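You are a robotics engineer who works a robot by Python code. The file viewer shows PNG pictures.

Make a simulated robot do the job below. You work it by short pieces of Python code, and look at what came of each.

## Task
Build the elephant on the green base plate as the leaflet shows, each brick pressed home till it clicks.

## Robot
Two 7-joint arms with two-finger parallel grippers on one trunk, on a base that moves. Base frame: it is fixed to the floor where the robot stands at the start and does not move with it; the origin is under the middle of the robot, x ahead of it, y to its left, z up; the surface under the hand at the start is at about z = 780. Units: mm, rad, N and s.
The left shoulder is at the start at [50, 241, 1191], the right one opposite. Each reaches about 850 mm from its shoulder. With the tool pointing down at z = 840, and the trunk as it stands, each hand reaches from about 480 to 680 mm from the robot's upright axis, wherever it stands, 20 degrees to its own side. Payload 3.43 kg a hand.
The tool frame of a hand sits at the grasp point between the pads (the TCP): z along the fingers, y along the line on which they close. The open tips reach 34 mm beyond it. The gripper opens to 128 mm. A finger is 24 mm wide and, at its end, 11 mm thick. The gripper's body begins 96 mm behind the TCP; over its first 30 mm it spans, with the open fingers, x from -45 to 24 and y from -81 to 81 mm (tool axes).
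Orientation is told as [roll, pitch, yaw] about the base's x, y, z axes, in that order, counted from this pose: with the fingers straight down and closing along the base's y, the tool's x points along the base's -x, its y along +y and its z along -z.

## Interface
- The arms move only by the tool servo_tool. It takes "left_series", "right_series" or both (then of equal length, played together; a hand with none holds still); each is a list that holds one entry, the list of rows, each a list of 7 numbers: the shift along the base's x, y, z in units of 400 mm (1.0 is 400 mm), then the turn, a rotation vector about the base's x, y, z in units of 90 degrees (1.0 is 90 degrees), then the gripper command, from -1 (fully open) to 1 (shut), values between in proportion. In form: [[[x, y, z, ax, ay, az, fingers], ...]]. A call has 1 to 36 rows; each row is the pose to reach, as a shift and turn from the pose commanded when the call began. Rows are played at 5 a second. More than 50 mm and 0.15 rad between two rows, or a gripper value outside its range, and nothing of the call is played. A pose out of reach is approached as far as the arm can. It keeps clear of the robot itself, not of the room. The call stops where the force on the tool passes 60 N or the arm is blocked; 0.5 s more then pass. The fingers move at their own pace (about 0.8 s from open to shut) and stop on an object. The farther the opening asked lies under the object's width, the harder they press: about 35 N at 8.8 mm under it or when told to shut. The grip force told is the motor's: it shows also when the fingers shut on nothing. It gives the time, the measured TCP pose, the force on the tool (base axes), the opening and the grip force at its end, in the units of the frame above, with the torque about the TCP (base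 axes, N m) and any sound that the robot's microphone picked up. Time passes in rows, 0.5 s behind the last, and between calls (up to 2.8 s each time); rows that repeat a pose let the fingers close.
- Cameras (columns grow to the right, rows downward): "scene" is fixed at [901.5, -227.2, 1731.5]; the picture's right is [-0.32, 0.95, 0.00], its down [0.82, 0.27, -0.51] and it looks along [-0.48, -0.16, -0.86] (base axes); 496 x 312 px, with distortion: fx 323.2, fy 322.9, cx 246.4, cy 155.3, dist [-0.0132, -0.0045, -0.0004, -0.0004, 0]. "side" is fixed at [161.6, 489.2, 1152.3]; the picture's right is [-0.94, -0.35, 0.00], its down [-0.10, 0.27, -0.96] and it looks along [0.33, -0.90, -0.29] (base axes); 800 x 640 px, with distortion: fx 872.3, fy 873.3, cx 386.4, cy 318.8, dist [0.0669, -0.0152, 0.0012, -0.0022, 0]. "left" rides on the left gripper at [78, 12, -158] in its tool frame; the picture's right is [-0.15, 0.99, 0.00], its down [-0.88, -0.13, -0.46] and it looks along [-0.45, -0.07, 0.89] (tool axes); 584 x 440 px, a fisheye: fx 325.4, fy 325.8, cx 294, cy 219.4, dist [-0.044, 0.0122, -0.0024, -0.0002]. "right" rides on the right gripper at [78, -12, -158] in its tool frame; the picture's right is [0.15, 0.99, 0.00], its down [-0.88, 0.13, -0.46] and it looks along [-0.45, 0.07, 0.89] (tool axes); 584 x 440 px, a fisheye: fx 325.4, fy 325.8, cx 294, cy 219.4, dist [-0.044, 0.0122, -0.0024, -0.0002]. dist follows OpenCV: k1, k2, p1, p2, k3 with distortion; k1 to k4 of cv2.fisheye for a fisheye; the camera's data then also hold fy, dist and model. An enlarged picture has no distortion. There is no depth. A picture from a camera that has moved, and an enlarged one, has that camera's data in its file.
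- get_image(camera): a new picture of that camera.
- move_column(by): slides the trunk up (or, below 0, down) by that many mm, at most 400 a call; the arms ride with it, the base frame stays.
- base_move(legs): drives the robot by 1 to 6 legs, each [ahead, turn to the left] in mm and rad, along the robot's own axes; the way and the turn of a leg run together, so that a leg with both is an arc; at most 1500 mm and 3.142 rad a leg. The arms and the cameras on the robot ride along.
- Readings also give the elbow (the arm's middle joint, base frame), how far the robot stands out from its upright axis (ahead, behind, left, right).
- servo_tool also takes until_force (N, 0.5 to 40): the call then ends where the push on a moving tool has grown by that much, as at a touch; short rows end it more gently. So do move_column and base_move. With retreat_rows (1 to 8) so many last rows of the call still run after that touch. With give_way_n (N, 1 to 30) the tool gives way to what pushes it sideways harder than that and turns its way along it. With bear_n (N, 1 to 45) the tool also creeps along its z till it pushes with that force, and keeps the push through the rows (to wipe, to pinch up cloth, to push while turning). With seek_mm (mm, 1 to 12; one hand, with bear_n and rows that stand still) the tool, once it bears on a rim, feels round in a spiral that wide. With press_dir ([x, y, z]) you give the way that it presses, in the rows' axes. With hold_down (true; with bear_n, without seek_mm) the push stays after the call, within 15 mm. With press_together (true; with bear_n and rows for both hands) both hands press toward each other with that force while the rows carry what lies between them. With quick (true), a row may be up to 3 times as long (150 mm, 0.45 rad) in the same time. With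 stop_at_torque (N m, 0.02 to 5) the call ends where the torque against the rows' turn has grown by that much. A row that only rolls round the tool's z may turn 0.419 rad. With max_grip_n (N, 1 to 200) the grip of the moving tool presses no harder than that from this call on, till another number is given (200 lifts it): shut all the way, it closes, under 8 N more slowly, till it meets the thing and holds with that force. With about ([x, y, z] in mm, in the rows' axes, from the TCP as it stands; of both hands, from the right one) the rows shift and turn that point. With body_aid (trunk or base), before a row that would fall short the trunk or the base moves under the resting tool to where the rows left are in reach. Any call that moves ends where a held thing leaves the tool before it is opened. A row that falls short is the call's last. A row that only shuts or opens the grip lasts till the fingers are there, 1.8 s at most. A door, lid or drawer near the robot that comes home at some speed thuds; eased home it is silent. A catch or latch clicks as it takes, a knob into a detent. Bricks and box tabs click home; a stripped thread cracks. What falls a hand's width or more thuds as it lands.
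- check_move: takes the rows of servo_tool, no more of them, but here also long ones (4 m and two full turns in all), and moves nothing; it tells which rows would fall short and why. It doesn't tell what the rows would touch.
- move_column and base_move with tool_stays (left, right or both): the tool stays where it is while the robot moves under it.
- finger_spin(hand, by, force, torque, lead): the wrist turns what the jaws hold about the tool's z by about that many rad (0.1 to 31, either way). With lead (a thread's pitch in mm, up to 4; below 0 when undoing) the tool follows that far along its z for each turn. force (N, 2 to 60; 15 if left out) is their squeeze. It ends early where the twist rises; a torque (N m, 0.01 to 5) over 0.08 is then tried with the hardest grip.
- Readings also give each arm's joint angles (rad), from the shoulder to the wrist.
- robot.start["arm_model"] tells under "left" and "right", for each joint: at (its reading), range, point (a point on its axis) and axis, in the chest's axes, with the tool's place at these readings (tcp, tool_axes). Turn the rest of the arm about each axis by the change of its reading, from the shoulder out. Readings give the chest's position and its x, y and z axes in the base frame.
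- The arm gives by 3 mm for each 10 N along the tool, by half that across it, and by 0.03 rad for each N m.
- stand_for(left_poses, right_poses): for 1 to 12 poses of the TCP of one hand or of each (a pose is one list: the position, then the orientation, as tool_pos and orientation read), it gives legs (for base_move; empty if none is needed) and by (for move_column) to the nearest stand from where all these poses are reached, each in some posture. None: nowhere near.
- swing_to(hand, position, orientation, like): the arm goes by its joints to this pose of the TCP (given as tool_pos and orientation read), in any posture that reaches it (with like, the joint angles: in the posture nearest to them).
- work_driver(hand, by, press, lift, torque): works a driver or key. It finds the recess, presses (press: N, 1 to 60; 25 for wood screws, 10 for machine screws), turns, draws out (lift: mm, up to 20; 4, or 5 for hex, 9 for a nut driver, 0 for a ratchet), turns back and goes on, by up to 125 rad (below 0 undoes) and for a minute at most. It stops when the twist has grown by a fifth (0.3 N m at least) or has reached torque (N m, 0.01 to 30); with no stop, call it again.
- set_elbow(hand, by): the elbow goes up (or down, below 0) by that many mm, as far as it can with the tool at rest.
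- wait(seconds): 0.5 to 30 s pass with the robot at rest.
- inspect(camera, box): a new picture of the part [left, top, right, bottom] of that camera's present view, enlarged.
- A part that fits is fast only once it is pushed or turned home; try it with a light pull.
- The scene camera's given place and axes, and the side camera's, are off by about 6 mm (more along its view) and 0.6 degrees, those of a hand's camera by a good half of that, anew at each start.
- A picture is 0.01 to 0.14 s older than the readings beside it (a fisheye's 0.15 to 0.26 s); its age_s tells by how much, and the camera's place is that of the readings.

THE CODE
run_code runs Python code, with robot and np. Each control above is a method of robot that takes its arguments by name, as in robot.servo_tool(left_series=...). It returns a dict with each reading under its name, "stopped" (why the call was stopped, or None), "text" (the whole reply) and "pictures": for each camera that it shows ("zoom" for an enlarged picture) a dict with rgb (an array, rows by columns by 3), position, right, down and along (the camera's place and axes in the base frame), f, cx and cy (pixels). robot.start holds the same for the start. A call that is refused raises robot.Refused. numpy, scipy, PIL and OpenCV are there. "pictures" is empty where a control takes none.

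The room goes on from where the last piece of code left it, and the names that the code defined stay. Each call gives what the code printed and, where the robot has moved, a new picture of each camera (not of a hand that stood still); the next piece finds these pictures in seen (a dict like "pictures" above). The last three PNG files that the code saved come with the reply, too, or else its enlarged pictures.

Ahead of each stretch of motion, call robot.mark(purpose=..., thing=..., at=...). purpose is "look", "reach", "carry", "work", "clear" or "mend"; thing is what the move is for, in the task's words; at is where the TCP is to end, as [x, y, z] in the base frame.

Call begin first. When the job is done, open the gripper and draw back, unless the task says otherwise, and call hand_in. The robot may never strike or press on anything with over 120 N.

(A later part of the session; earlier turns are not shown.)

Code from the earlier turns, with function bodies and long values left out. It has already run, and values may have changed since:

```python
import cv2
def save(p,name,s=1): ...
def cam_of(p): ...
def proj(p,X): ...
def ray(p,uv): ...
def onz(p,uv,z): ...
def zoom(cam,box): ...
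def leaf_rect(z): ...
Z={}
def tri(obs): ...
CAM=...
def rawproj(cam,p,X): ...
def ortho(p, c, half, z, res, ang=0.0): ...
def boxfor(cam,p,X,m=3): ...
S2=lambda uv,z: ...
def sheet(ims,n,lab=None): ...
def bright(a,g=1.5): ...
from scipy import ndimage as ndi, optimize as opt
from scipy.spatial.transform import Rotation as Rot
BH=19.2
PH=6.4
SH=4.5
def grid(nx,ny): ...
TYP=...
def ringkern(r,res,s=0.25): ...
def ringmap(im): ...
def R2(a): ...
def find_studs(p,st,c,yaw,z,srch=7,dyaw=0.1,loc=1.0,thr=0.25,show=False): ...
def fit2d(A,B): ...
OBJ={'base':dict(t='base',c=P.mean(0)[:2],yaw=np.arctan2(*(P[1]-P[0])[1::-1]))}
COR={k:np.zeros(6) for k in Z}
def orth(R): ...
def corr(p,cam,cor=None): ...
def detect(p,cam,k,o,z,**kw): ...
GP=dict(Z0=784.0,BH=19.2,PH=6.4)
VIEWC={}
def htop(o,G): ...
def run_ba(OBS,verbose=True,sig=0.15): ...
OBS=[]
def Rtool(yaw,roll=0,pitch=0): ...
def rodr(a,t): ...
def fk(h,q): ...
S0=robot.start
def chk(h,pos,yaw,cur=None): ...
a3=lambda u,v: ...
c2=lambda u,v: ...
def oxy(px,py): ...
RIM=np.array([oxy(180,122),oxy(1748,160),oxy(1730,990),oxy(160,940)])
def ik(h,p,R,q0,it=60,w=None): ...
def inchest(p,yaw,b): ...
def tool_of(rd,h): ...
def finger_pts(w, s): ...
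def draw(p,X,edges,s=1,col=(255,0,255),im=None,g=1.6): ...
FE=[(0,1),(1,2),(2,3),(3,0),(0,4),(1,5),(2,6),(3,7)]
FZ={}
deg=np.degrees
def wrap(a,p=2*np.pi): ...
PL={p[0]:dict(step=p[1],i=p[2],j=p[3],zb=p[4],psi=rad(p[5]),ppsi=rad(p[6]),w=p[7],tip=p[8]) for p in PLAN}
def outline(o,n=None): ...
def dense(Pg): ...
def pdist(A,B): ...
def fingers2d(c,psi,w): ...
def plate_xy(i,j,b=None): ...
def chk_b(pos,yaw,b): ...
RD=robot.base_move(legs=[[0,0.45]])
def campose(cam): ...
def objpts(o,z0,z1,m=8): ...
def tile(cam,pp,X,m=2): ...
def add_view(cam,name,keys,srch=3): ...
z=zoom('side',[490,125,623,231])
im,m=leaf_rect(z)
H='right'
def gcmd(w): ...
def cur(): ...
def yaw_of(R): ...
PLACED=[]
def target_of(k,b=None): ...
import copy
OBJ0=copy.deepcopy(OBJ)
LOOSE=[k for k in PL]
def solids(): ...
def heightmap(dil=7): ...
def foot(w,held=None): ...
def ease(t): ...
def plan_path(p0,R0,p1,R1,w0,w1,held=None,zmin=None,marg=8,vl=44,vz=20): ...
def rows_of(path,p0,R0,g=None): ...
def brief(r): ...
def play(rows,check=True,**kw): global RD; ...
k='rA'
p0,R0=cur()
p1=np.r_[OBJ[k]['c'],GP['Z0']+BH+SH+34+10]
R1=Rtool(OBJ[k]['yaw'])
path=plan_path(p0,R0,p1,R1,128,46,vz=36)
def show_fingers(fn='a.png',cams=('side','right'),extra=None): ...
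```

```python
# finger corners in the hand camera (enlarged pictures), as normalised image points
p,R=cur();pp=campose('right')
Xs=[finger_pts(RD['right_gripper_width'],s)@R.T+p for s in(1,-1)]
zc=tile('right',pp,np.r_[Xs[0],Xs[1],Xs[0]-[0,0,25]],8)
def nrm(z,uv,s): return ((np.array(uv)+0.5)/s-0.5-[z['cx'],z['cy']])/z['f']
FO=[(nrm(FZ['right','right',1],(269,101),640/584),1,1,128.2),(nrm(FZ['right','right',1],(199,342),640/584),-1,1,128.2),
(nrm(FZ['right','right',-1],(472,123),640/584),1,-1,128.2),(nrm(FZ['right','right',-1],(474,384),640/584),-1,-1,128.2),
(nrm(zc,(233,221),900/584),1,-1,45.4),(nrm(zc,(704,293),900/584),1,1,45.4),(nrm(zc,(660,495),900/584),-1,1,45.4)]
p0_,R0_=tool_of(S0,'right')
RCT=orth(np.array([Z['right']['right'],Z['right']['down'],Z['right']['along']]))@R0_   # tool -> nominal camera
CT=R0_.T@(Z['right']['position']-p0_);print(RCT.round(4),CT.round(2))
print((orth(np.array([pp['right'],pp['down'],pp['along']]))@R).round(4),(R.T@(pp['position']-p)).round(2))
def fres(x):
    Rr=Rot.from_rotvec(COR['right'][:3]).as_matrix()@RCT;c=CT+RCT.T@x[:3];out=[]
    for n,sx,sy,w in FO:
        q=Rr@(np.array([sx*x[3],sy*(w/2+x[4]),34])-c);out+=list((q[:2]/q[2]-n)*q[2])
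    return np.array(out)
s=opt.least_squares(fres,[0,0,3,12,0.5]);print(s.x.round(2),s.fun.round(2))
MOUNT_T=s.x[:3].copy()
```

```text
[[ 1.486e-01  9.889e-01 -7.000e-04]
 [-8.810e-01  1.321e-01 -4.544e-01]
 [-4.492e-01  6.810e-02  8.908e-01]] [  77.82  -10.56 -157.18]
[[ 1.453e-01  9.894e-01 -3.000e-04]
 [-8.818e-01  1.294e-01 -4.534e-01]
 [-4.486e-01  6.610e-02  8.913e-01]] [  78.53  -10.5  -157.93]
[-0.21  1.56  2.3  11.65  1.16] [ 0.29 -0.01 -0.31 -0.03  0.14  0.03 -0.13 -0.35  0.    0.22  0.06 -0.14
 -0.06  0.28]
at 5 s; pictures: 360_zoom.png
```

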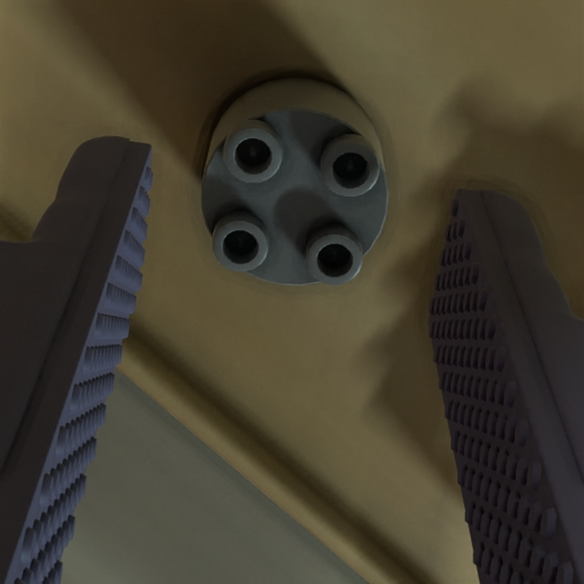

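```python
r_=np.array([0.1463,0.9892,0]);a_=np.array([-0.451,0.0667,0.890]);RCT=orth(np.array([r_,np.cross(a_,r_),a_]));CT=np.array([78,-11.5,-158.])
def fres2(d,fx):
    Rr=Rot.from_rotvec(d[:3]).as_matrix()@RCT;c=CT+RCT.T@d[3:];out=[]
    for n,sx,sy,w in FO:
        q=Rr@(np.array([sx*fx[0],sy*(w/2+fx[1]),34])-c);out+=list((q[:2]/q[2]-n)*q[2])
    return np.array(out)
PV=np.r_[[0.002]*3,[0.7]*3]
def run_ba(OBS,verbose=True,sig=0.12):
    cams=list(COR);objs=sorted({d['obj'] for d in OBS});views=sorted({d['view'] for d in OBS if d['cam'] in('left','right')})
    x0=np.r_[np.concatenate([COR[c] for c in cams]),[GP['Z0'],11.7,0.8],np.concatenate([[*OBJ[k]['c'],OBJ[k]['yaw']] for k in objs]),np.concatenate([VIEWC.get(v,np.zeros(6)) for v in views])]
    io={k:27+3*i for i,k in enumerate(objs)};iv={v:27+3*len(objs)+6*i for i,v in enumerate(views)}
    pri=np.concatenate([np.r_[[0.006]*3,3.5,3.5,7] if c in('scene','side') else np.r_[[0.0035]*3,2,2,3] for c in cams]);ir=6*cams.index('right')
    def res(x,split=False):
        G=dict(Z0=x[24],BH=BH,PH=PH);out=[];cache={}
        for d in OBS:
            if d['view'] not in cache:
                dd=x[6*cams.index(d['cam']):][:6].copy()
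                if d['view'] in iv: dd+=x[iv[d['view']]:][:6]
                cache[d['view']]=(Rot.from_rotvec(dd[:3]).as_matrix()@d['R'],d['c']+d['R'].T@dd[3:])
            R,c=cache[d['view']];o=OBJ[d['obj']];p=x[io[d['obj']]:][:3]
            xy=TYP[o['t']]['st'][d['idx']]@R2(p[2]).T+p[:2]
            q=(np.c_[xy,np.full(len(xy),htop(o,G))]-c)@R.T
            e=(q[:,:2]/q[:,2:]-d['n'])*q[:,2:]*(q[:,2:]/np.linalg.norm(q,axis=1,keepdims=True))
            out.append(e.ravel()/sig/max(1,np.sqrt(len(xy)/12)))
        if split: return out
        r=np.concatenate(out);r=np.sign(r)*np.sqrt(2*(np.sqrt(1+r**2)-1))
        return np.r_[r,x[:24]/pri,(x[25]-11.7)/0.3,(x[26]-0.8)/0.4,fres2(x[ir:ir+6],x[25:27])/0.25,x[27+3*len(objs):]/np.tile(PV,len(views)),(x[24]-785.2)/0.4]
    s=opt.least_squares(res,x0,x_scale='jac',max_nfev=25);x=s.x
    sd=np.sqrt(np.diag(np.linalg.inv(s.jac.T@s.jac)))
    for i,c in enumerate(cams): COR[c]=x[6*i:6*i+6]
    GP.update(Z0=x[24],BH=BH,PH=PH)
    for k in objs: OBJ[k]['c']=x[io[k]:][:2].copy();OBJ[k]['yaw']=x[io[k]+2]
    for v in views: VIEWC[v]=x[iv[v]:][:6]
    if verbose:
        for i,c in enumerate(cams): print(c,np.degrees(COR[c][:3]).round(2),COR[c][3:].round(1),'sd',np.degrees(sd[6*i:6*i+3]).round(2),sd[6*i+3:6*i+6].round(1))
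        print(x[24:27].round(2),sd[24:27].round(2),'base',OBJ['base']['c'].round(2),np.degrees(OBJ['base']['yaw']).round(2),'fing',fres2(x[ir:ir+6],x[25:27]).round(1))
        rr=res(x,True)
        for v in sorted({d['view'] for d in OBS}):
            e=np.concatenate([r*sig*max(1,np.sqrt(len(r)/24)) for r,d in zip(rr,OBS) if d['view']==v]);print(v,len(e)//2,'rms',np.sqrt((e**2).mean()).round(3),'max',np.abs(e).max().round(2),(np.r_[np.degrees(VIEWC[v][:3]),VIEWC[v][3:]].round(2) if v in VIEWC else ''))
run_ba(OBS)
def vis_tool(pp,vc):
    q=corr(pp,'right',COR['right']+vc);Rw=np.array([q['right'],q['down'],q['along']])
    Rr=Rot.from_rotvec(COR['right'][:3]).as_matrix()@RCT;c=CT+RCT.T@COR['right'][3:]
    R=Rw.T@Rr;return q['position']-R@c,R
def eul(R): return Rot.from_matrix(R@np.diag([-1.,1,-1])).as_euler('xyz')
pv,Rv=vis_tool(pp,VIEWC['right2']);print(pv.round(2),eul(Rv).round(4),OBJ['rA'])
pn,Rn=vis_tool(pp,np.zeros(6));print(pn.round(2),eul(Rn).round(4))
g=robot.get_image(camera='right');print(g['text'],g['pictures']['right']['position'],pp['position'])
ims=[]
for cam in('side','right'):
    Xs=[finger_pts(45.4,s)@Rv.T+pv for s in(1,-1)]
    z=corr(tile(cam,campose(cam),np.r_[Xs[0],Xs[1],Xs[0]-[0,0,25]],8),cam,COR[cam]+(VIEWC['right2'] if cam=='right' else 0));s=900/z['rgb'].shape[0];im=None
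    for X in Xs: im=draw(z,X,FE,s,im=im,g=2.0)
    ims.append(im)
save(sheet(ims,2),'f1.png')
```

```text
scene [-0.09 -0.31  0.06] [ 0.4 -7.6  0.6] sd [0.02 0.04 0.06] [0.8 0.6 0.4]
side [ 0.26 -0.02 -0.26] [ 1.7 -3.2  4.8] sd [0.01 0.07 0.02] [1.2 0.4 0.5]
left [-0.35 -0.27  0.05] [ 0.2 -0.9 -2. ] sd [0.08 0.08 0.09] [0.6 0.7 0.7]
right [-0.15  0.44  0.16] [0.9 0.9 3.6] sd [0.06 0.07 0.07] [0.3 0.2 0.5]
[785.17  11.65   1.04] [0.36 0.1  0.14] base [ 409.18 -272.54] 68.57 fing [ 0.3 -0.1 -0.2 -0.1  0.1  0.1 -0.1 -0.2  0.   0.3 -0.  -0.2 -0.1  0.3]
left0 150 rms 0.05 max 0.21 [-0.1  -0.04  0.02  0.67  0.11 -0.21]
left1 120 rms 0.071 max 0.19 [-0.01 -0.05 -0.01 -0.65 -0.22  0.1 ]
right0 135 rms 0.044 max 0.12 [ 0.01  0.09 -0.02 -0.   -0.95  0.19]
right1 135 rms 0.032 max 0.1 [-0.06  0.07  0.05  0.02 -0.91  0.44]
right2 82 rms 0.03 max 0.1 [ 0.   -0.01  0.    0.02  1.92 -0.36]
scene0 158 rms 0.055 max 0.17 
side0 156 rms 0.032 max 0.14 
[ 603.87 -368.92  853.5 ] [-0.003   0.0007  0.2461] {'t': 'round', 'c': array([ 603.21487038, -369.27175568]), 'yaw': np.float64(0.24666124738228973)}
[ 602.45 -369.57  852.3 ] [-0.0031  0.0008  0.246 ]
taken [ 529.6 -399.2 1010.4] [ 529.6 -399.2 1010.4]
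at 5 s; pictures: none, as the robot has not moved
```

View /workdir/runs/start0/f1.png

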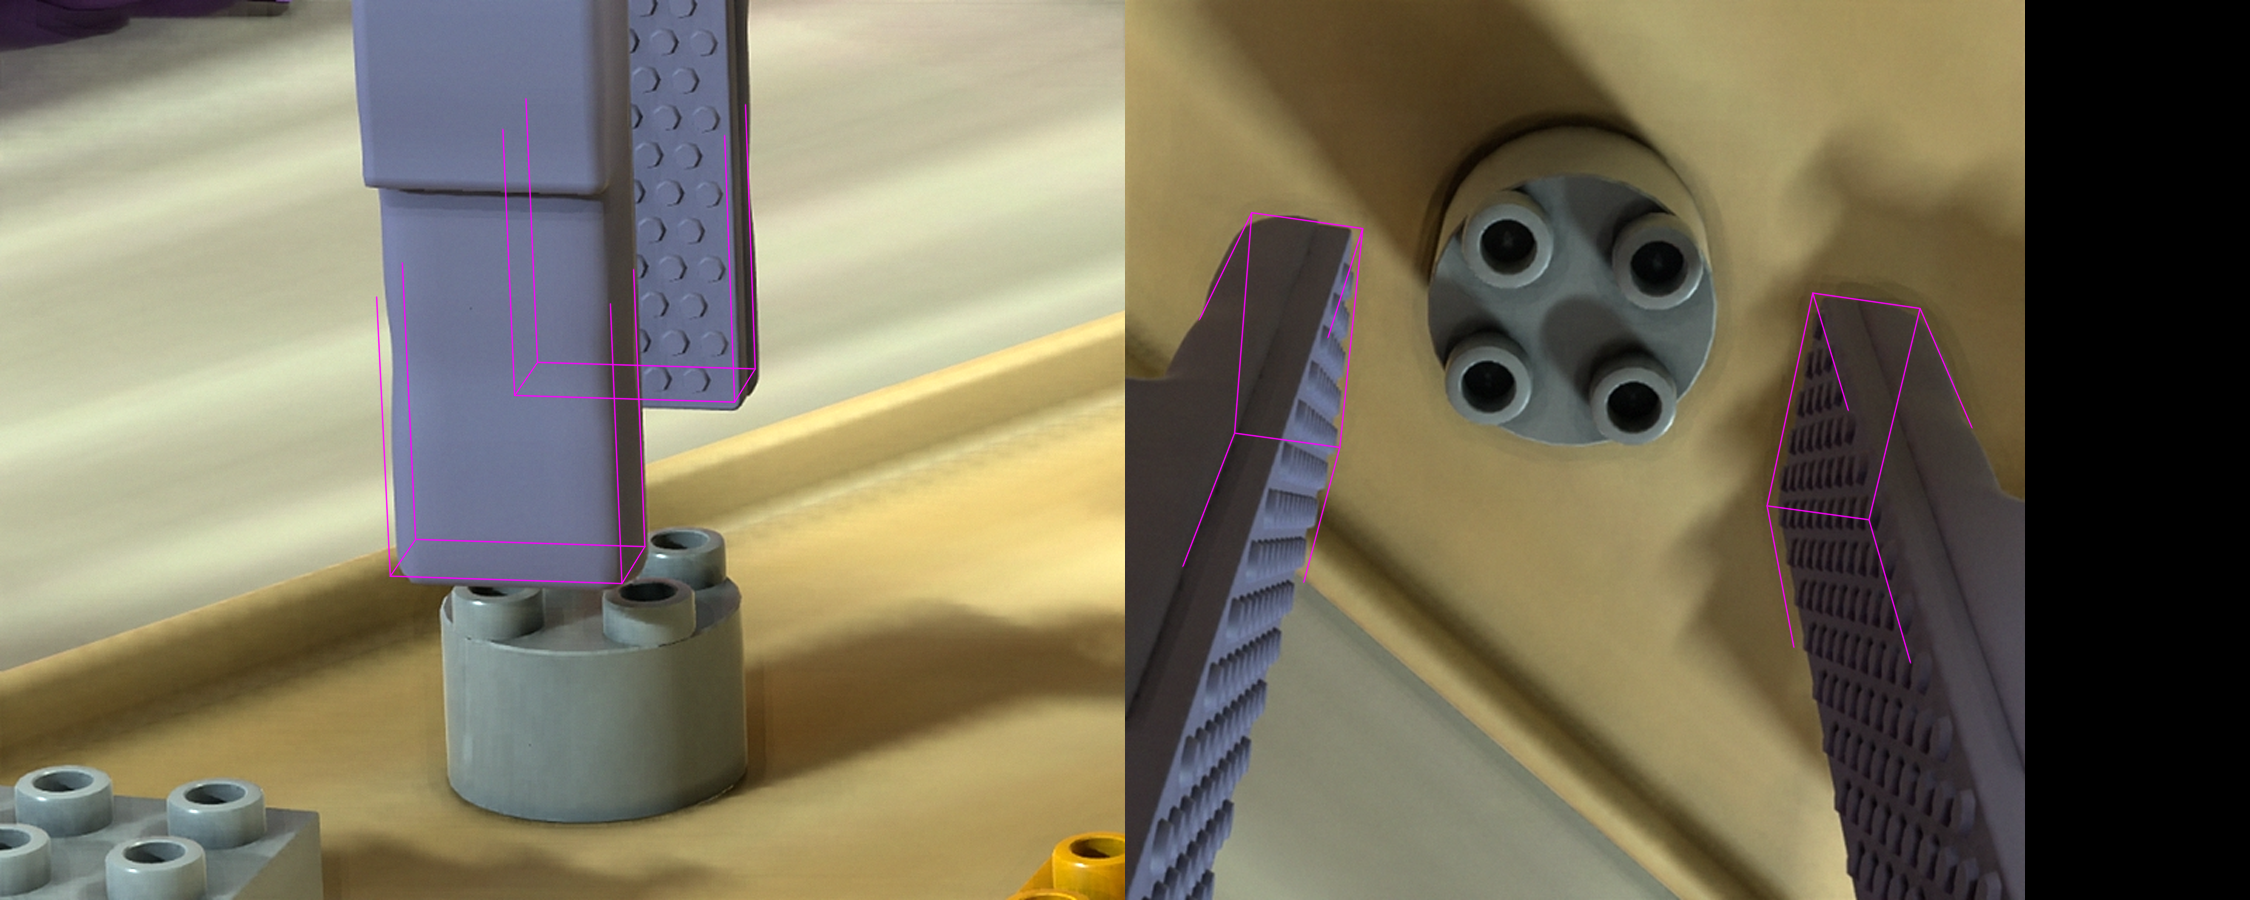

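```python
TIPZ=34.6
def Rz(a): return Rot.from_euler('z',a).as_matrix()
def boxes(tool=None,w=None,held=None):
    B=[]
    for s in solids():
        sx,sy=TYP[s['t']]['sz'];h=TYP[s['t']]['h'];f=0.88 if s['t']=='round' else 1
        B.append((np.r_[s['c'],s['z']+h/2],Rz(s['yaw']),np.array([sx/2*f,sy/2*f,h/2])))
    if tool is not None:
        p,R=tool
        for sg in(1,-1):
            B.append((p+R@[0,sg*(w/2+6),14.5],R,np.array([12.5,6.5,20])));B.append((p+R@[0,sg*(w/2+8.5),-52],R,np.array([13,9,47])))
        B.append((p+R@[-10,0,-125],R,np.array([33,81,30])))
        if held is not None:
            sx,sy=TYP[held['t']]['sz'];h=TYP[held['t']]['h'];Rb=R@held['R']
            B.append((p+R@held['p']+Rb@[0,0,h/2],Rb,np.array([sx/2,sy/2,h/2])))
    return B
def visible(X,c,B):
    ok=np.ones(len(X),bool)
    for off in([0,0,0],[3.5,0,0],[-3.5,0,0],[0,3.5,0],[0,-3.5,0]):
        for m,R,hf in B:
            a=(X+off+[0,0,0.1]-m)@R;d=(c-m)@R-a;d=np.where(np.abs(d)<1e-9,1e-9,d)
            t1=(-hf-a)/d;t2=(hf-a)/d;tn=np.minimum(t1,t2).max(1);tf=np.maximum(t1,t2).min(1)
            ok&=~((tn<tf)&(tf>0)&(tn<1))
    return ok
def see(cam,pp,cor,s,B,srch,dyaw=0.0,thr=0.55,loc=0.8):
    ty=TYP[s['t']];z=s['z']+ty['h']+SH;X=np.c_[ty['st']@R2(s['yaw']).T+s['c'],np.full(len(ty['st']),z)]
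    pc_=corr(pp,cam,cor);ok=visible(X,pc_['position'],B)
    q=(X-pc_['position'])@np.array(pc_['along']);ok&=q>0.55*np.linalg.norm(X-pc_['position'],axis=1)
    if not ok.any(): return None
    uv=rawproj(cam,pc_,X);W_,H_=CAM[cam]['wh'];ok&=(uv[:,0]>8)&(uv[:,1]>8)&(uv[:,0]<W_-8)&(uv[:,1]<H_-8)
    idx=np.where(ok)[0]
    if len(idx)<1: return None
    m=8+srch;t=tile(cam,pp,np.concatenate([X[idx]+d for d in([m,m,0],[m,-m,0],[-m,m,0],[-m,-m,0])]),0)
    if t is None: return None
    tc=corr(t,cam,cor);out=find_studs(tc,ty['st'][idx],s['c'],s['yaw'],z,srch=srch,dyaw=dyaw,thr=thr,loc=loc)
    if not out: return None
    Xo=np.array([o[1] for o in out]);ii=idx[[o[0] for o in out]]
    return dict(cam=cam,idx=ii,n=(proj(tc,Xo)-[t['cx'],t['cy']])/t['f'],X=X[ii],Xo=Xo,loc=np.c_[ty['st'][ii],np.full(len(ii),ty['h']+SH)],R=orth(np.array([t['right'],t['down'],t['along']],float)),c=np.array(t['position'],float),sc=np.array([o[2] for o in out]),tile=t)
def rerr(d,cor,X):
    R=Rot.from_rotvec(cor[:3]).as_matrix()@d['R'];c=d['c']+d['R'].T@cor[3:];q=(X-c)@R.T
    return ((q[:,:2]/q[:,2:]-d['n'])*q[:,2:]*(q[:,2:]/np.linalg.norm(q,axis=1,keepdims=True))).ravel()
HELD=None
def update_plate(verbose=True):
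    B=boxes(cur(),RD['right_gripper_width'],HELD);b=OBJ['base'];D=[]
    for cam in('side','scene'):
        for s in [dict(b,z=GP['Z0'])]+[target_of(k) for k in PLACED]:
            d=see(cam,Z[cam],COR[cam],s,B,4,dyaw=0.03 if s['t']=='base' else 0)
            if d: D.append(d)
    c3=np.r_[b['c'],0]
    f=lambda x:np.concatenate([rerr(d,COR[d['cam']],(d['X']-c3)@Rz(x[2]/60).T+c3+[x[0],x[1],0]) for d in D])
    s=opt.least_squares(f,np.zeros(3),loss='cauchy',f_scale=0.15);x=s.x
    b['c']=b['c']+x[:2];b['yaw']+=x[2]/60
    if verbose: print('plate moved',x[:2].round(2),round(deg(x[2]/60),3),'n',len(s.fun)//2,'med',np.median(np.abs(s.fun)).round(3),'max',np.abs(s.fun).max().round(2))
VT=None
def localize(verbose=True,skip=()):
    global VT,VC,PP
    PP=campose('right');vc=np.zeros(6);t0=vis_tool(PP,vc)
    S=[dict(OBJ[k],z=GP['Z0']) for k in LOOSE+['base'] if k not in skip]+[target_of(k) for k in PLACED]
    S=sorted(S,key=lambda s:np.linalg.norm(s['c']-t0[0][:2]))[:12]+([dict(OBJ['base'],z=GP['Z0'])])
    for it,srch in enumerate((4,)):
        B=boxes(vis_tool(PP,vc),RD['right_gripper_width'],HELD);D=[];seenb=False
        for s in S:
            if s['t']=='base':
                if seenb: continue
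                seenb=True
            d=see('right',PP,COR['right']+vc,s,B,srch,thr=0.6)
            if d: D.append(d)
        f=lambda x:np.concatenate([rerr(d,COR['right']+x*PV,d['X']) for d in D]+[x*0.08])
        x=opt.least_squares(f,vc/PV,loss='soft_l1',f_scale=0.3).x
        s=opt.least_squares(f,x,loss='cauchy',f_scale=0.15);vc=s.x*PV
    VC=vc;VT=vis_tool(PP,vc)
    if verbose: print('hand at',VT[0].round(2),eul(VT[1]).round(4),'n',(len(s.fun)-6)//2,'med',np.median(np.abs(s.fun[:-6])).round(3),'max',np.abs(s.fun[:-6]).max().round(2),'vs reading',(VT[0]-cur()[0]).round(1))
    return VT
def measure_held(verbose=True,free=False):
    p,R=VT;pb=p+R@HELD['p'];Rb=R@HELD['R'];s=dict(t=HELD['t'],c=pb[:2],yaw=np.arctan2(Rb[1,0],Rb[0,0]),z=pb[2])
    B=boxes(VT,RD['right_gripper_width'],HELD);D=[]
    for cam in('right','side','scene'):
        cor=COR[cam]+(VC if cam=='right' else 0)
        d=see(cam,PP if cam=='right' else Z[cam],cor,s,B,3,dyaw=0.12 if cam=='right' else 0,thr=0.6)
        if d: d['cor']=cor;D.append(d)
        if d and cam=='right' and len(d['idx'])>1:
            t,th,_=fit2d(d['loc'][:,:2],d['Xo'][:,:2]);s.update(c=t,yaw=th)
    sg=np.array([3,3,0.4,0.006,0.006,0.1])*(np.array([1,1,8,8,8,1]) if free else 1)
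    def pose(x): x=x*sg;return pb+x[:3],Rot.from_rotvec(x[3:]).as_matrix()@Rb
    def f(x):
        q,Q=pose(x);return np.concatenate([rerr(d,d['cor'],d['loc']@Q.T+q)*(1 if d['cam']=='right' else 0.5) for d in D]+[x*0.05])
    r=opt.least_squares(f,np.zeros(6));r=opt.least_squares(f,r.x,loss='cauchy',f_scale=0.15);q,Q=pose(r.x)
    HELD['p']=R.T@(q-p);HELD['R']=R.T@Q
    if verbose: print('held change',(r.x*sg)[:3].round(2),deg((r.x*sg)[3:]).round(2),[(d['cam'],len(d['idx'])) for d in D],'max',np.abs(r.fun[:-6]).max().round(2),'in tool',HELD['p'].round(2))
    return q,Q
def grasp_pose(k):
    p=PL[k];o=OBJ[k];psi=p['psi']+wrap(o['yaw']-p['psi'],np.pi/2)
    R=Rtool(psi);pos=np.r_[o['c'],GP['Z0']+p['tip']+TIPZ]+R@[p.get('dx',0),0,0]
    return pos,R
def line(p0,R0,p1,R1,n,w):
    rv=Rot.from_matrix(R1@R0.T).as_rotvec()
    return [(p0+(p1-p0)*ease((i+1)/n),Rot.from_rotvec(rv*ease((i+1)/n)).as_matrix()@R0,w) for i in range(n)]
def take(k):
    global HELD
    LOOSE.remove(k);p,R=localize();o=OBJ[k]
    HELD=dict(t=o['t'],k=k,p=R.T@(np.r_[o['c'],GP['Z0']]-p),R=R.T@Rz(o['yaw']));measure_held()
update_plate();localize()
k='rA';p0,R0=VT;p1,R1=grasp_pose(k)
path=line(p0,R0,p1,R1,4,46);rows=rows_of(path,p0,R0);rows.append(rows[-1][:6]+[1.0])
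play(rows);print(p1);take(k)
```

```text
plate moved [0.01 0.08] -0.017 n 117 med 0.017 max 0.24
hand at [ 603.93 -368.81  853.43] [-0.0037  0.0017  0.2461] n 62 med 0.021 max 0.12 vs reading [0.3 1.4 0.8]
time_s: 6.7 | right_tool_pos: [601.8, -369.3, 827.1] | right_orientation: [0.004, -0.001, 0.247] | right_ft_force: [-0.3, -0.6, 0.1] | right_torque: [-0.01, -0.02, 0.0] | right_gripper_width: 30.4 | right_grasp_force: 34.4 | right_joint angles: [0.339, 1.367, -0.518, 1.349, 1.422, -1.361, 0.086] | right joints allow a turn about the tool's z of: [2.967, -2.967]
[ 603.21487038 -369.27175568  826.26994292]
hand at [ 602.38 -369.66  825.14] [ 0.0045 -0.0041  0.2473] n 50 med 0.02 max 0.08 vs reading [ 0.6 -0.4 -2. ]
held change [ 0.33  0.14 -0.29] [ 0.16 -0.39  0.23] [('right', 4)] max 0.13 in tool [-1.100e+00  4.000e-02  4.027e+01]
at 7 s; pictures: scene, right, side, 388_zoom.png, 389_zoom.png, 390_zoom.png
```

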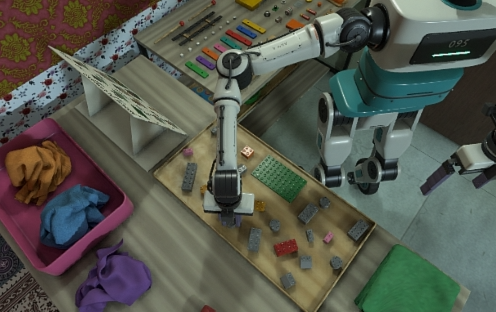

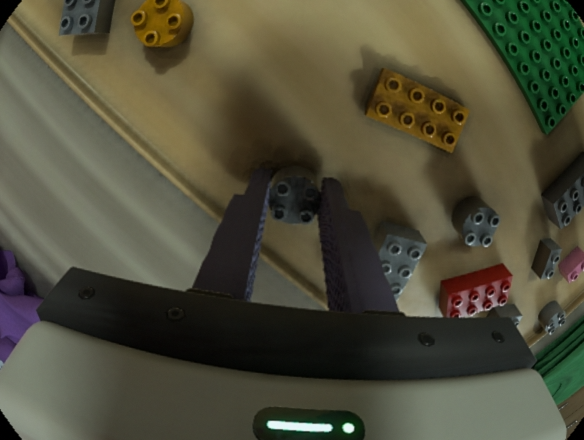

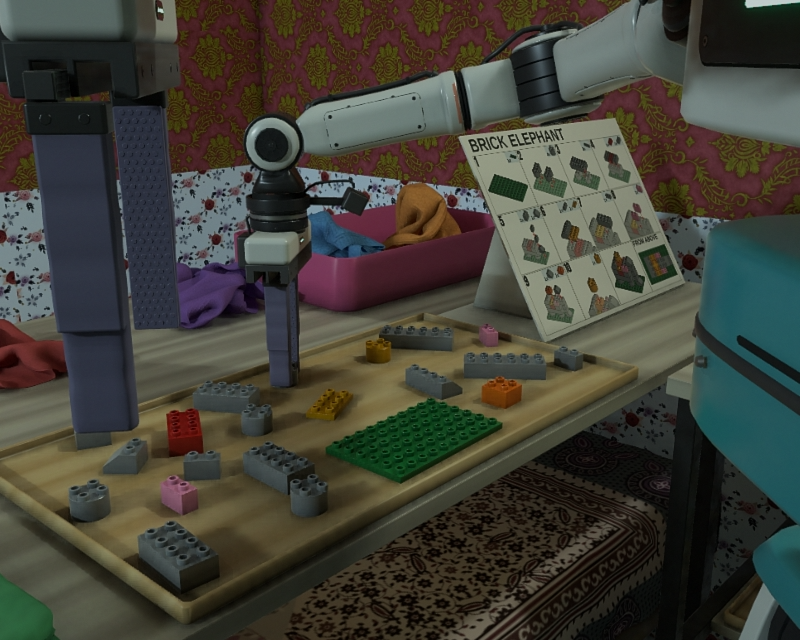

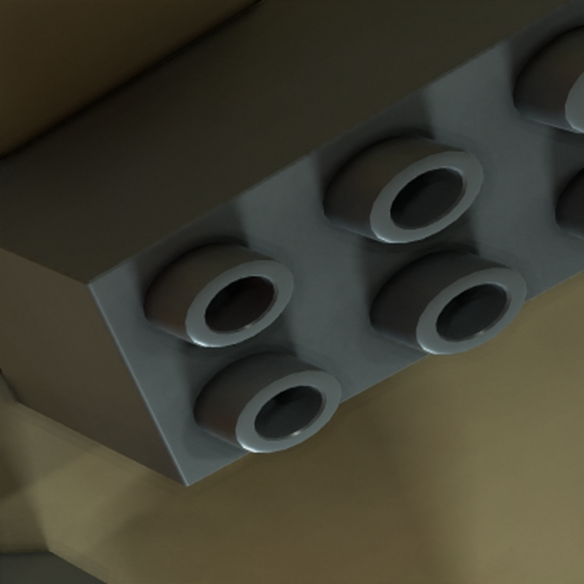

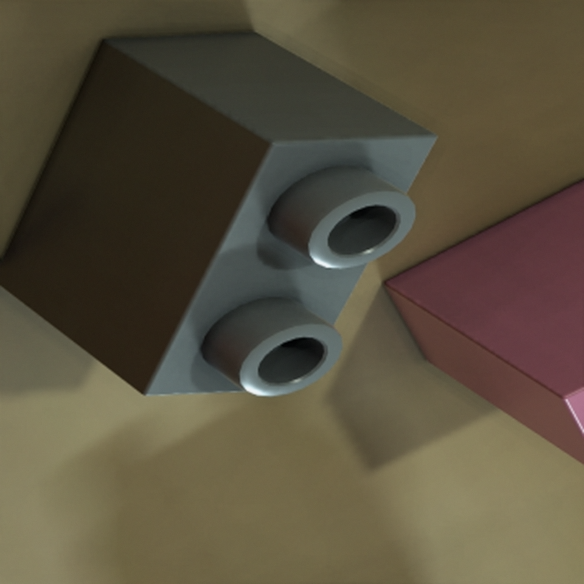

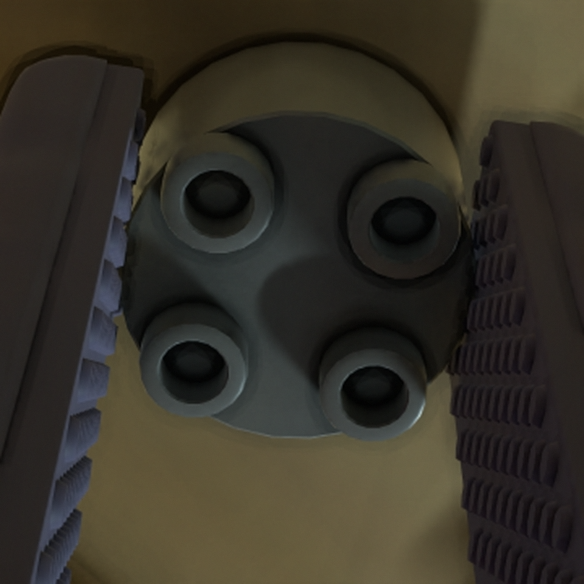

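```python
def plan_path(p0,R0,p1,R1,w0,w1,held=None,zmin=None,marg=9,vl=44,vz=22,over=8):
    hm=heightmap();rv=Rot.from_matrix(R1@R0.T).as_rotvec();L=np.linalg.norm((p1-p0)[:2]);A=np.linalg.norm(rv)
    nl=max(3,int(np.ceil(max(L/vl,A/0.14)*np.pi/2)))
    def at(s):
        w=w0+(w1-w0)*min(1,max(0,(s-0.05)/0.6));return p0[:2]+(p1-p0)[:2]*s,Rot.from_rotvec(rv*s).as_matrix()@R0,w
    ss=np.linspace(0,1,81);need=[]
    for s in ss:
        xy,R,w=at(s);X=foot(w,held)@R.T;need.append((hm(X[:,:2]+xy)-X[:,2]).max()+marg)
    need=np.array(need);M=max(L,A*40,1e-3)
    zt=max(need.max()+over,p0[2],p1[2],zmin or 0)
    nu=int(np.ceil((zt-p0[2])/vz*np.pi/2))+1 if zt-p0[2]>0.5 else 0
    nd=int(np.ceil((zt-p1[2])/vz*np.pi/2))+2 if zt-p1[2]>0.5 else 0
    best=None
    for N in range(max(nl,nu,nd),37):
      for a in np.arange(0,nu+0.1,0.5):
        for e in np.arange(0,nd+0.1,0.5):
            if N-a-e<nl: continue
            for xu in(0,2,4):
              for xd in(0,2,4):
                tu=max(nu+xu,1e-6);td=max(nd+xd,1e-6)
                if tu+td>N+2 and nu and nd or max(tu,td)>N: continue
                f=lambda t,a=a,e=e,N=N,tu=tu,td=td:(ease((t-a)/(N-a-e)),p0[2]+(zt-p0[2])*ease(t/tu)-(zt-p1[2])*ease((t-N+td)/td))
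                s,z=f(np.linspace(0,N,200));mv=(s*M>0.7)&((1-s)*M>1.0);cost=a+e-0.1*(xu+xd)
                if (z[mv]>=np.interp(s[mv],ss,need)).all() and (best is None or cost<best[2]): best=(N,f,cost)
      if best: break
    N,f,_=best;out=[]
    for t in range(1,N+1):
        s,z=f(t);xy,R,w=at(s);out.append((np.r_[xy,z],R,w))
    return out
def tool_for(k,dz=0.0):
    t=target_of(k);Rb=Rz(t['yaw']);R=Rb@HELD['R'].T
    return np.r_[t['c'],t['z']+dz]-R@HELD['p'],R
def offset_now(k):
    p,R=VT;t=target_of(k);pb=p+R@HELD['p'];Rb=R@HELD['R'];Rp=Rz(OBJ['base']['yaw'])
    d=Rp.T@(pb-np.r_[t['c'],t['z']]);a=deg(Rp.T@Rot.from_matrix(Rb@Rz(t['yaw']).T).as_rotvec())
    print('brick off target (U,V,z)',d.round(2),'deg',a.round(2));return d,a
_n=[0]
def look(k=None,cams=('right','side'),m=22,h=420):
    t=target_of(k) if isinstance(k,str) else k;ims=[]
    for cam in cams:
        z=tile(cam,campose(cam),objpts(t,t['z']-8,t['z']+34,m))
        if z is not None: a=bright(z['rgb'],1.9);ims.append(cv2.resize(a,None,fx=h/a.shape[0],fy=h/a.shape[0],interpolation=cv2.INTER_AREA))
    _n[0]+=1;save(np.concatenate(ims,1),'v%d.png'%_n[0])
NAME={'rA':'grey round brick (rear leg)','rB':'grey round brick (rear leg)','rC':'grey round brick (front leg)','rD':'grey round brick (front leg)','g26a':'grey 2x6 brick (belly)','g26b':'grey 2x6 brick (belly)',
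'g24b':'grey 2x4 brick (body)','g24c':'grey 2x4 brick (body)','red':'red 2x4 brick (body)','s22b':'grey 2x2 slope (tip of the trunk)','g12a':'grey 1x2 brick (trunk)','g12b':'grey 1x2 brick (trunk)','s24':'grey 2x4 slope (back)',
'yp':'yellow 2x4 plate (saddle cloth)','g24a':'grey 2x4 brick (head)','pkA':'pink 1x2 brick (ear)','pkB':'pink 1x2 brick (ear)','s22a':'grey 2x2 slope (forehead)','or':'orange 2x2 brick (seat)','yr':'yellow round brick (top)'}
fl=lambda v:[round(float(x),1) for x in v]
def carry(k,dz=7.5,**kw):
    p0,R0=VT;p1,R1=tool_for(k,dz);path=plan_path(p0,R0,p1,R1,PL[k]['w'],PL[k]['w'],HELD,**kw)
    robot.mark(purpose='carry',thing=NAME[k],at=fl(tool_for(k)[0]))
    print('rows',len(path),'top',round(max(q[0][2] for q in path)))
    play(rows_of(path,p0,R0,1.0));update_plate();localize();measure_held();return offset_now(k)
print(target_of('rA'),deg(eul(tool_for('rA')[1])))
carry('rA',over=16);look('rA')
```

```text
{'t': 'round', 'c': array([ 406.53723126, -322.98691164]), 'yaw': np.float64(-0.37429096820757835), 'z': np.float64(791.5699429223635)} [  0.20187209   0.17901782 -21.63651351]
rows 11 top 861
time_s: 9.3 | right_tool_pos: [404.6, -321.9, 840.4] | right_orientation: [0.007, 0.002, -0.371] | right_ft_force: [-0.7, -1.2, 0.2] | right_torque: [-0.02, -0.03, -0.03] | right_gripper_width: 30.4 | right_grasp_force: 35.3 | right_joint angles: [0.101, 2.03, -0.944, 2.218, 1.499, -0.646, 1.251] | right joints allow a turn about the tool's z of: [1.745, -4.189]
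plate moved [0.02 0.05] 0.022 n 87 med 0.027 max 0.2
hand at [ 405.47 -321.74  839.95] [ 0.0059  0.0042 -0.3722] n 78 med 0.023 max 0.2 vs reading [ 0.9  0.2 -0.4]
held change [ 0.16 -0.05  0.05] [-0.09 -0.5  -0.27] [('right', 4), ('side', 1), ('scene', 1)] max 0.34 in tool [-1.26  0.06 40.23]
brick off target (U,V,z) [1.01 0.38 8.15] deg [-0.44 -0.24  0.02]
at 9 s; pictures: scene, right, side, v1.png
```

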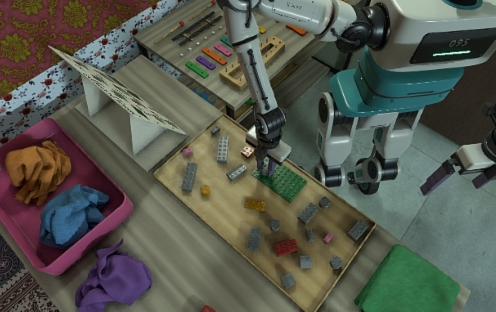

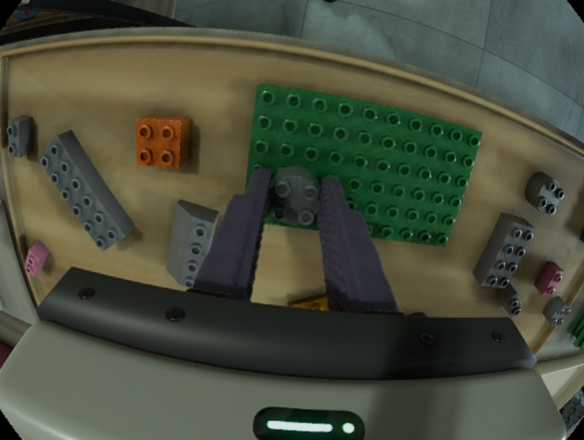

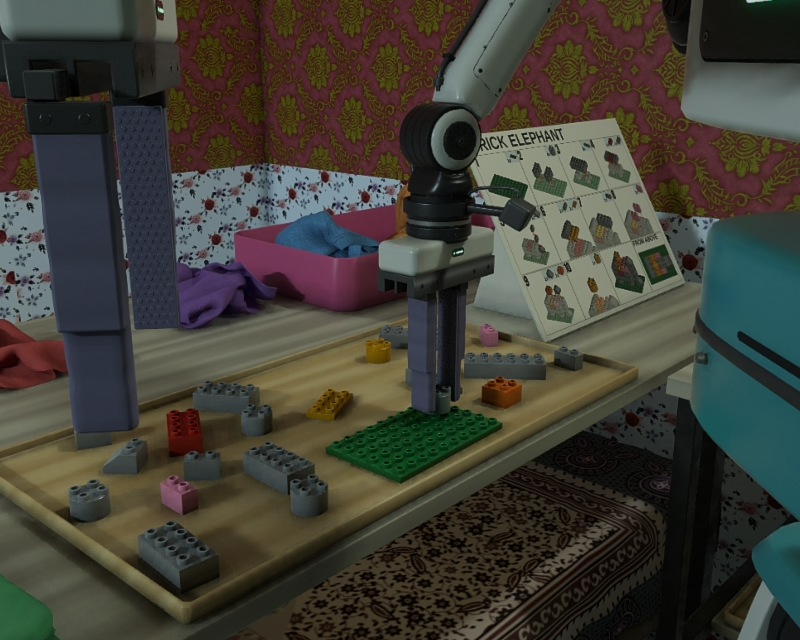

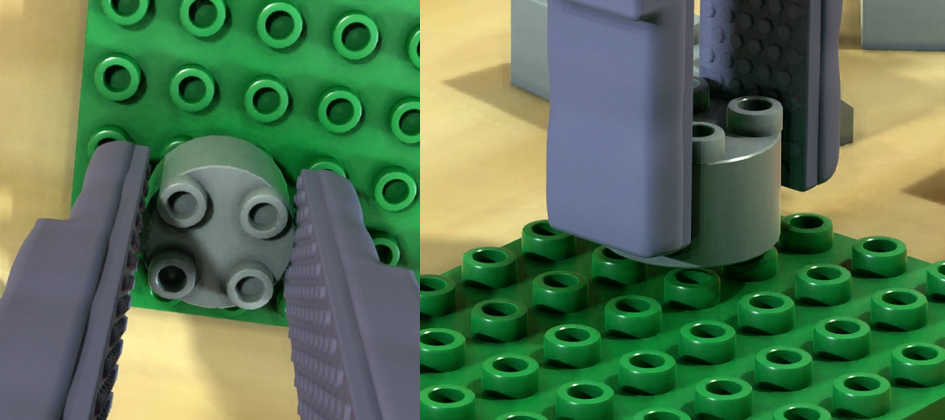

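```python
def lower_rows(k,deep=1.0,n=5,tilt=False):
    p0,R0=VT;pb=p0+R0@HELD['p'];Rb=R0@HELD['R'];t=target_of(k)
    rv=Rot.from_matrix(Rz(t['yaw'])@Rb.T).as_rotvec()
    if not tilt: rv[:2]=0
    R1=Rot.from_rotvec(rv).as_matrix()@R0;p1=np.r_[t['c'],t['z']]-R1@HELD['p']
    h=p0[2]-p1[2];zs_=[h-(h-5.5)*0.4,5.5]+list(np.linspace(5.5,-deep,n-1)[1:])
    return rows_of([(np.r_[p1[:2],p1[2]+z],R1,0) for z in zs_],p0,R0,1.0)
robot.mark(purpose='work',thing=NAME['rA']+': press home',at=fl(tool_for('rA')[0]))
play(lower_rows('rA',deep=1.5,n=6),until_force=8)
update_plate();localize();measure_held();offset_now('rA');look('rA')
```

```text
time_s: 11.1 | right_tool_pos: [404.5, -324.6, 835.9] | right_orientation: [0.008, 0.002, -0.38] | right_ft_force: [-0.4, -0.6, 1.2] | right_torque: [-0.01, -0.02, 0.03] | right_gripper_width: 30.4 | right_grasp_force: 35.1 | right_joint angles: [0.096, 2.016, -0.949, 2.206, 1.489, -0.642, 1.262] | right joints allow a turn about the tool's z of: [1.745, -4.189] | stopped in row 6 (right hand): the force on the tool changed by as much as was asked; the commanded pose now lies on the row's line, as far along as the tool got
plate moved [ 0.15 -1.13] -0.493 n 87 med 0.03 max 0.18
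hand at [ 405.85 -323.99  834.28] [ 0.0044  0.0041 -0.3813] n 75 med 0.022 max 0.23 vs reading [ 1.3  0.6 -1.6]
held change [-0.29  0.08  0.65] [0.08 0.02 0.07] [('right', 4), ('side', 1), ('scene', 2)] max 0.13 in tool [-9.600e-01  3.000e-02  3.957e+01]
brick off target (U,V,z) [ 0.09 -0.37  3.14] deg [-0.4  -0.22  0.06]
at 11 s; pictures: scene, right, side, v2.png
```

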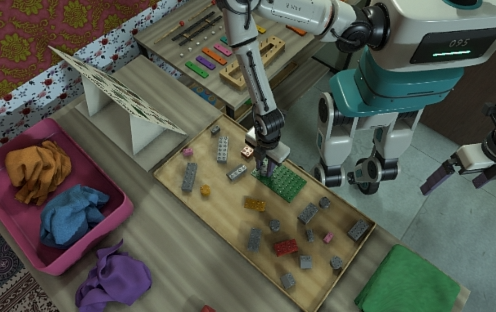

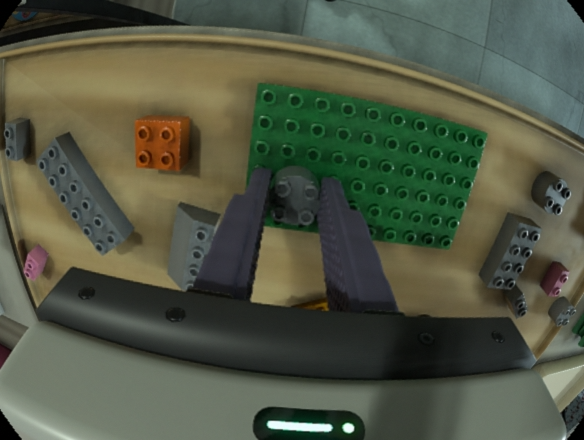

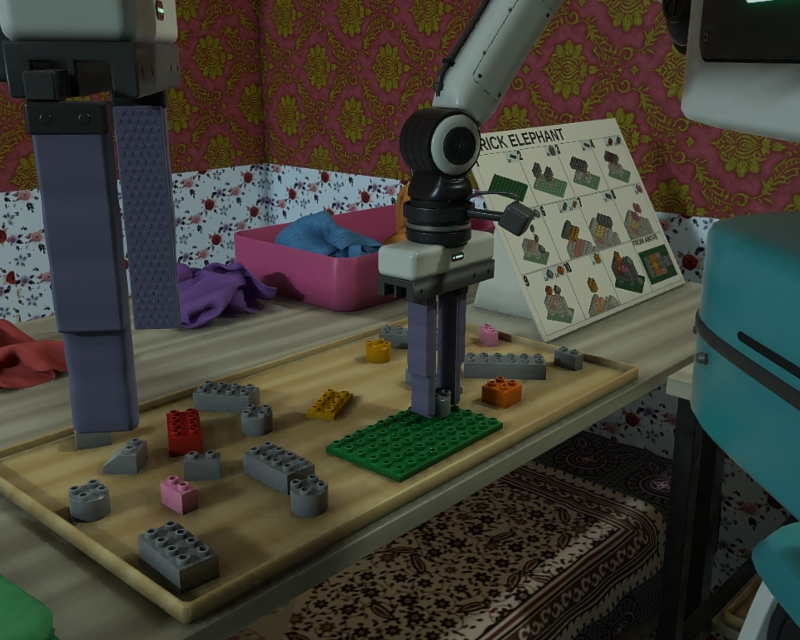

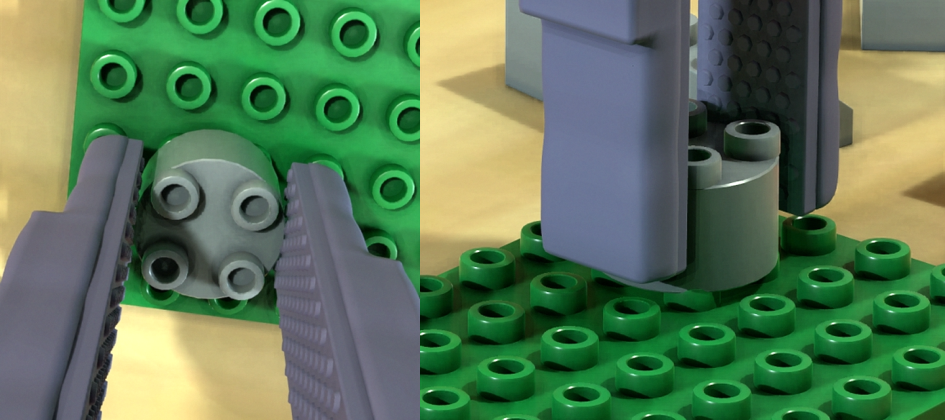

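```python
play([[0,0,0,0,0,0,1.0]]*4,check=False,bear_n=25)
update_plate();localize();measure_held();offset_now('rA');look('rA')
```

```text
time_s: 12.2 | right_tool_pos: [405.3, -325.1, 831.6] | right_orientation: [0.006, -0.001, -0.381] | right_ft_force: [-1.8, -2.2, 23.8] | right_mean force: [-2.0, -0.86, 15.82] | right_torque: [-0.04, 0.15, -0.02] | right_gripper_width: 30.4 | right_grasp_force: 35.1 | right_joint angles: [0.089, 2.0, -0.948, 2.197, 1.47, -0.644, 1.272] | right joints allow a turn about the tool's z of: [1.745, -4.363] | heard: click
plate moved [0.01 0.03] -0.01 n 85 med 0.017 max 0.16
hand at [ 405.68 -323.8   831.13] [ 0.0026  0.001  -0.3801] n 75 med 0.025 max 0.15 vs reading [ 0.4  1.3 -0.5]
held change [-0.02  0.01  0.  ] [-0.01 -0.04  0.06] [('right', 4), ('side', 1), ('scene', 1)] max 0.11 in tool [-0.94  0.04 39.57]
brick off target (U,V,z) [ 0.11 -0.25 -0.01] deg [-0.62 -0.13  0.2 ]
at 12 s; pictures: scene, right, side, v3.png
```

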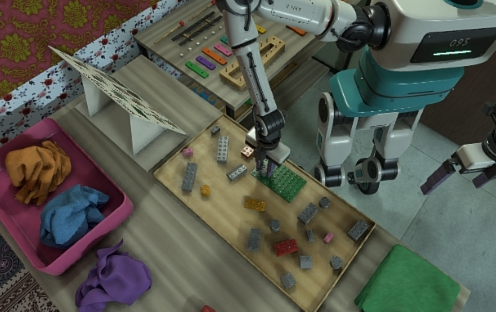

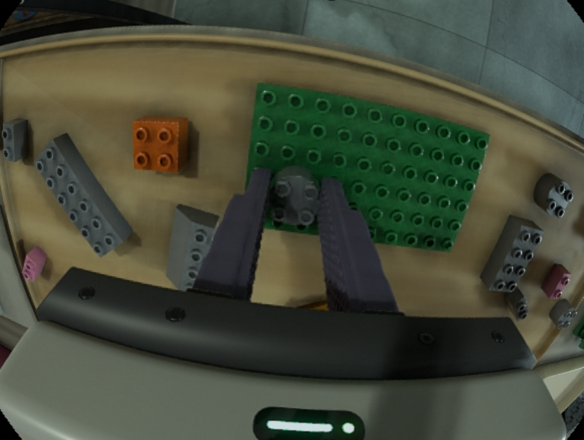

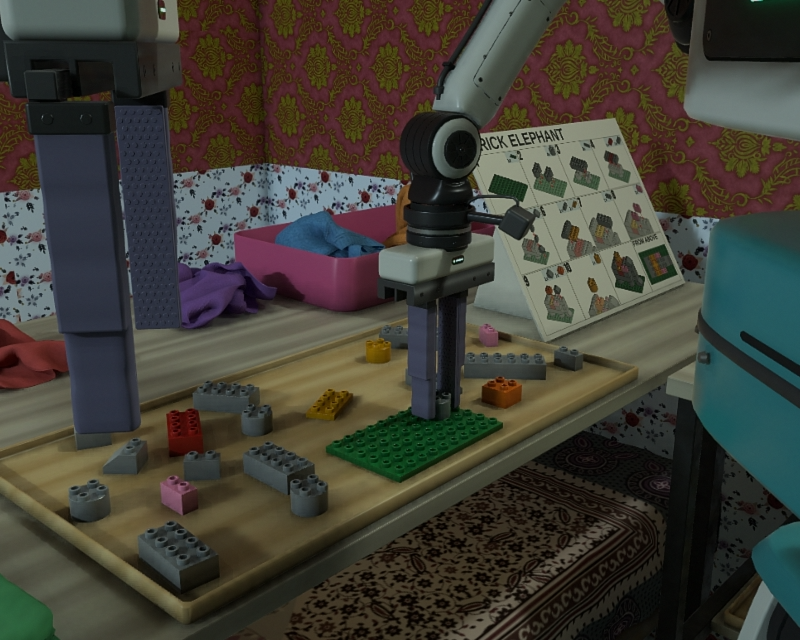

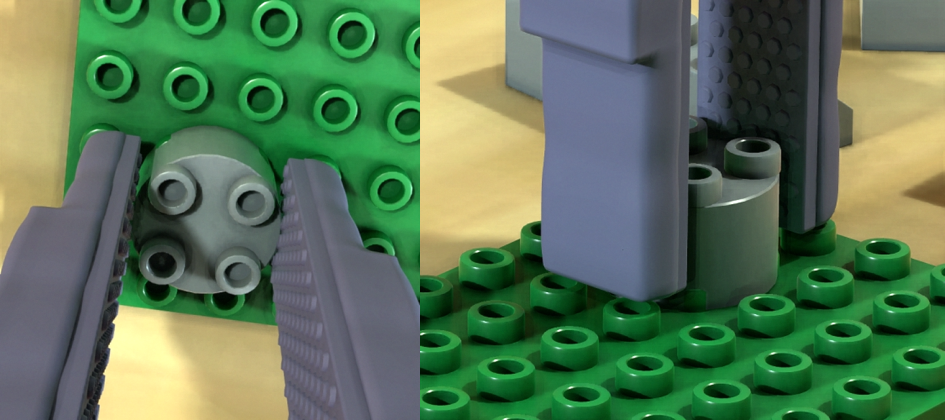

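```python
RD=robot.wait(seconds=0.5);brief(RD);save(np.zeros((8,8,3),np.uint8),'n.png')
```

```text
time_s: 12.7 | right_tool_pos: [405.3, -325.1, 831.6] | right_orientation: [0.006, -0.003, -0.381] | right_ft_force: [-3.4, -1.1, 25.0] | right_mean force: [-2.65, -2.19, 24.09] | right_torque: [-0.01, 0.08, 0.01] | right_gripper_width: 30.4 | right_grasp_force: 34.6 | right_joint angles: [0.089, 2.002, -0.948, 2.197, 1.47, -0.644, 1.272]
at 13 s; pictures: scene, side, n.png
```

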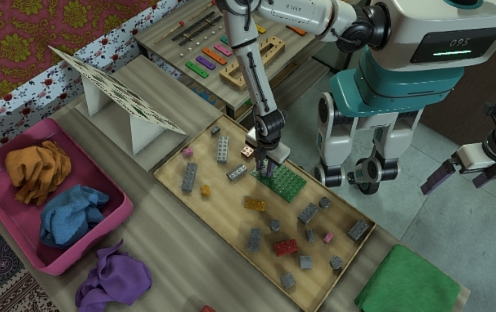

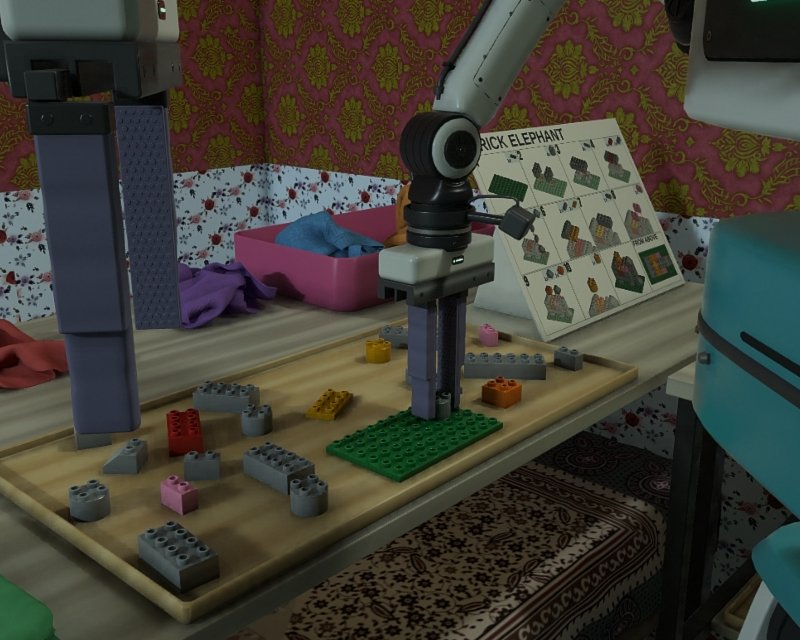

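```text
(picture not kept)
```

```python
robot.mark(purpose='clear',thing=NAME['rA'],at=fl(VT[0]+[0,0,35]))
play([[0,0,3/400,0,0,0,1.0],[0,0,5.5/400,0,0,0,1.0]],check=False);localize();save(np.zeros((8,8,3),np.uint8),'n2.png')
```

```text
time_s: 13.2 | right_tool_pos: [405.3, -325.1, 831.7] | right_orientation: [0.006, -0.001, -0.381] | right_ft_force: [-0.6, 0.9, 9.4] | right_torque: [-0.1, -0.02, -0.01] | right_gripper_width: 30.4 | right_grasp_force: 35.8 | right_joint angles: [0.091, 2.005, -0.948, 2.201, 1.468, -0.644, 1.276] | right joints allow a turn about the tool's z of: [1.745, -4.189]
hand at [ 405.7  -323.81  831.12] [ 0.0028  0.001  -0.38  ] n 75 med 0.023 max 0.13 vs reading [ 0.4  1.3 -0.6]
at 13 s; pictures: scene, side, n2.png
```

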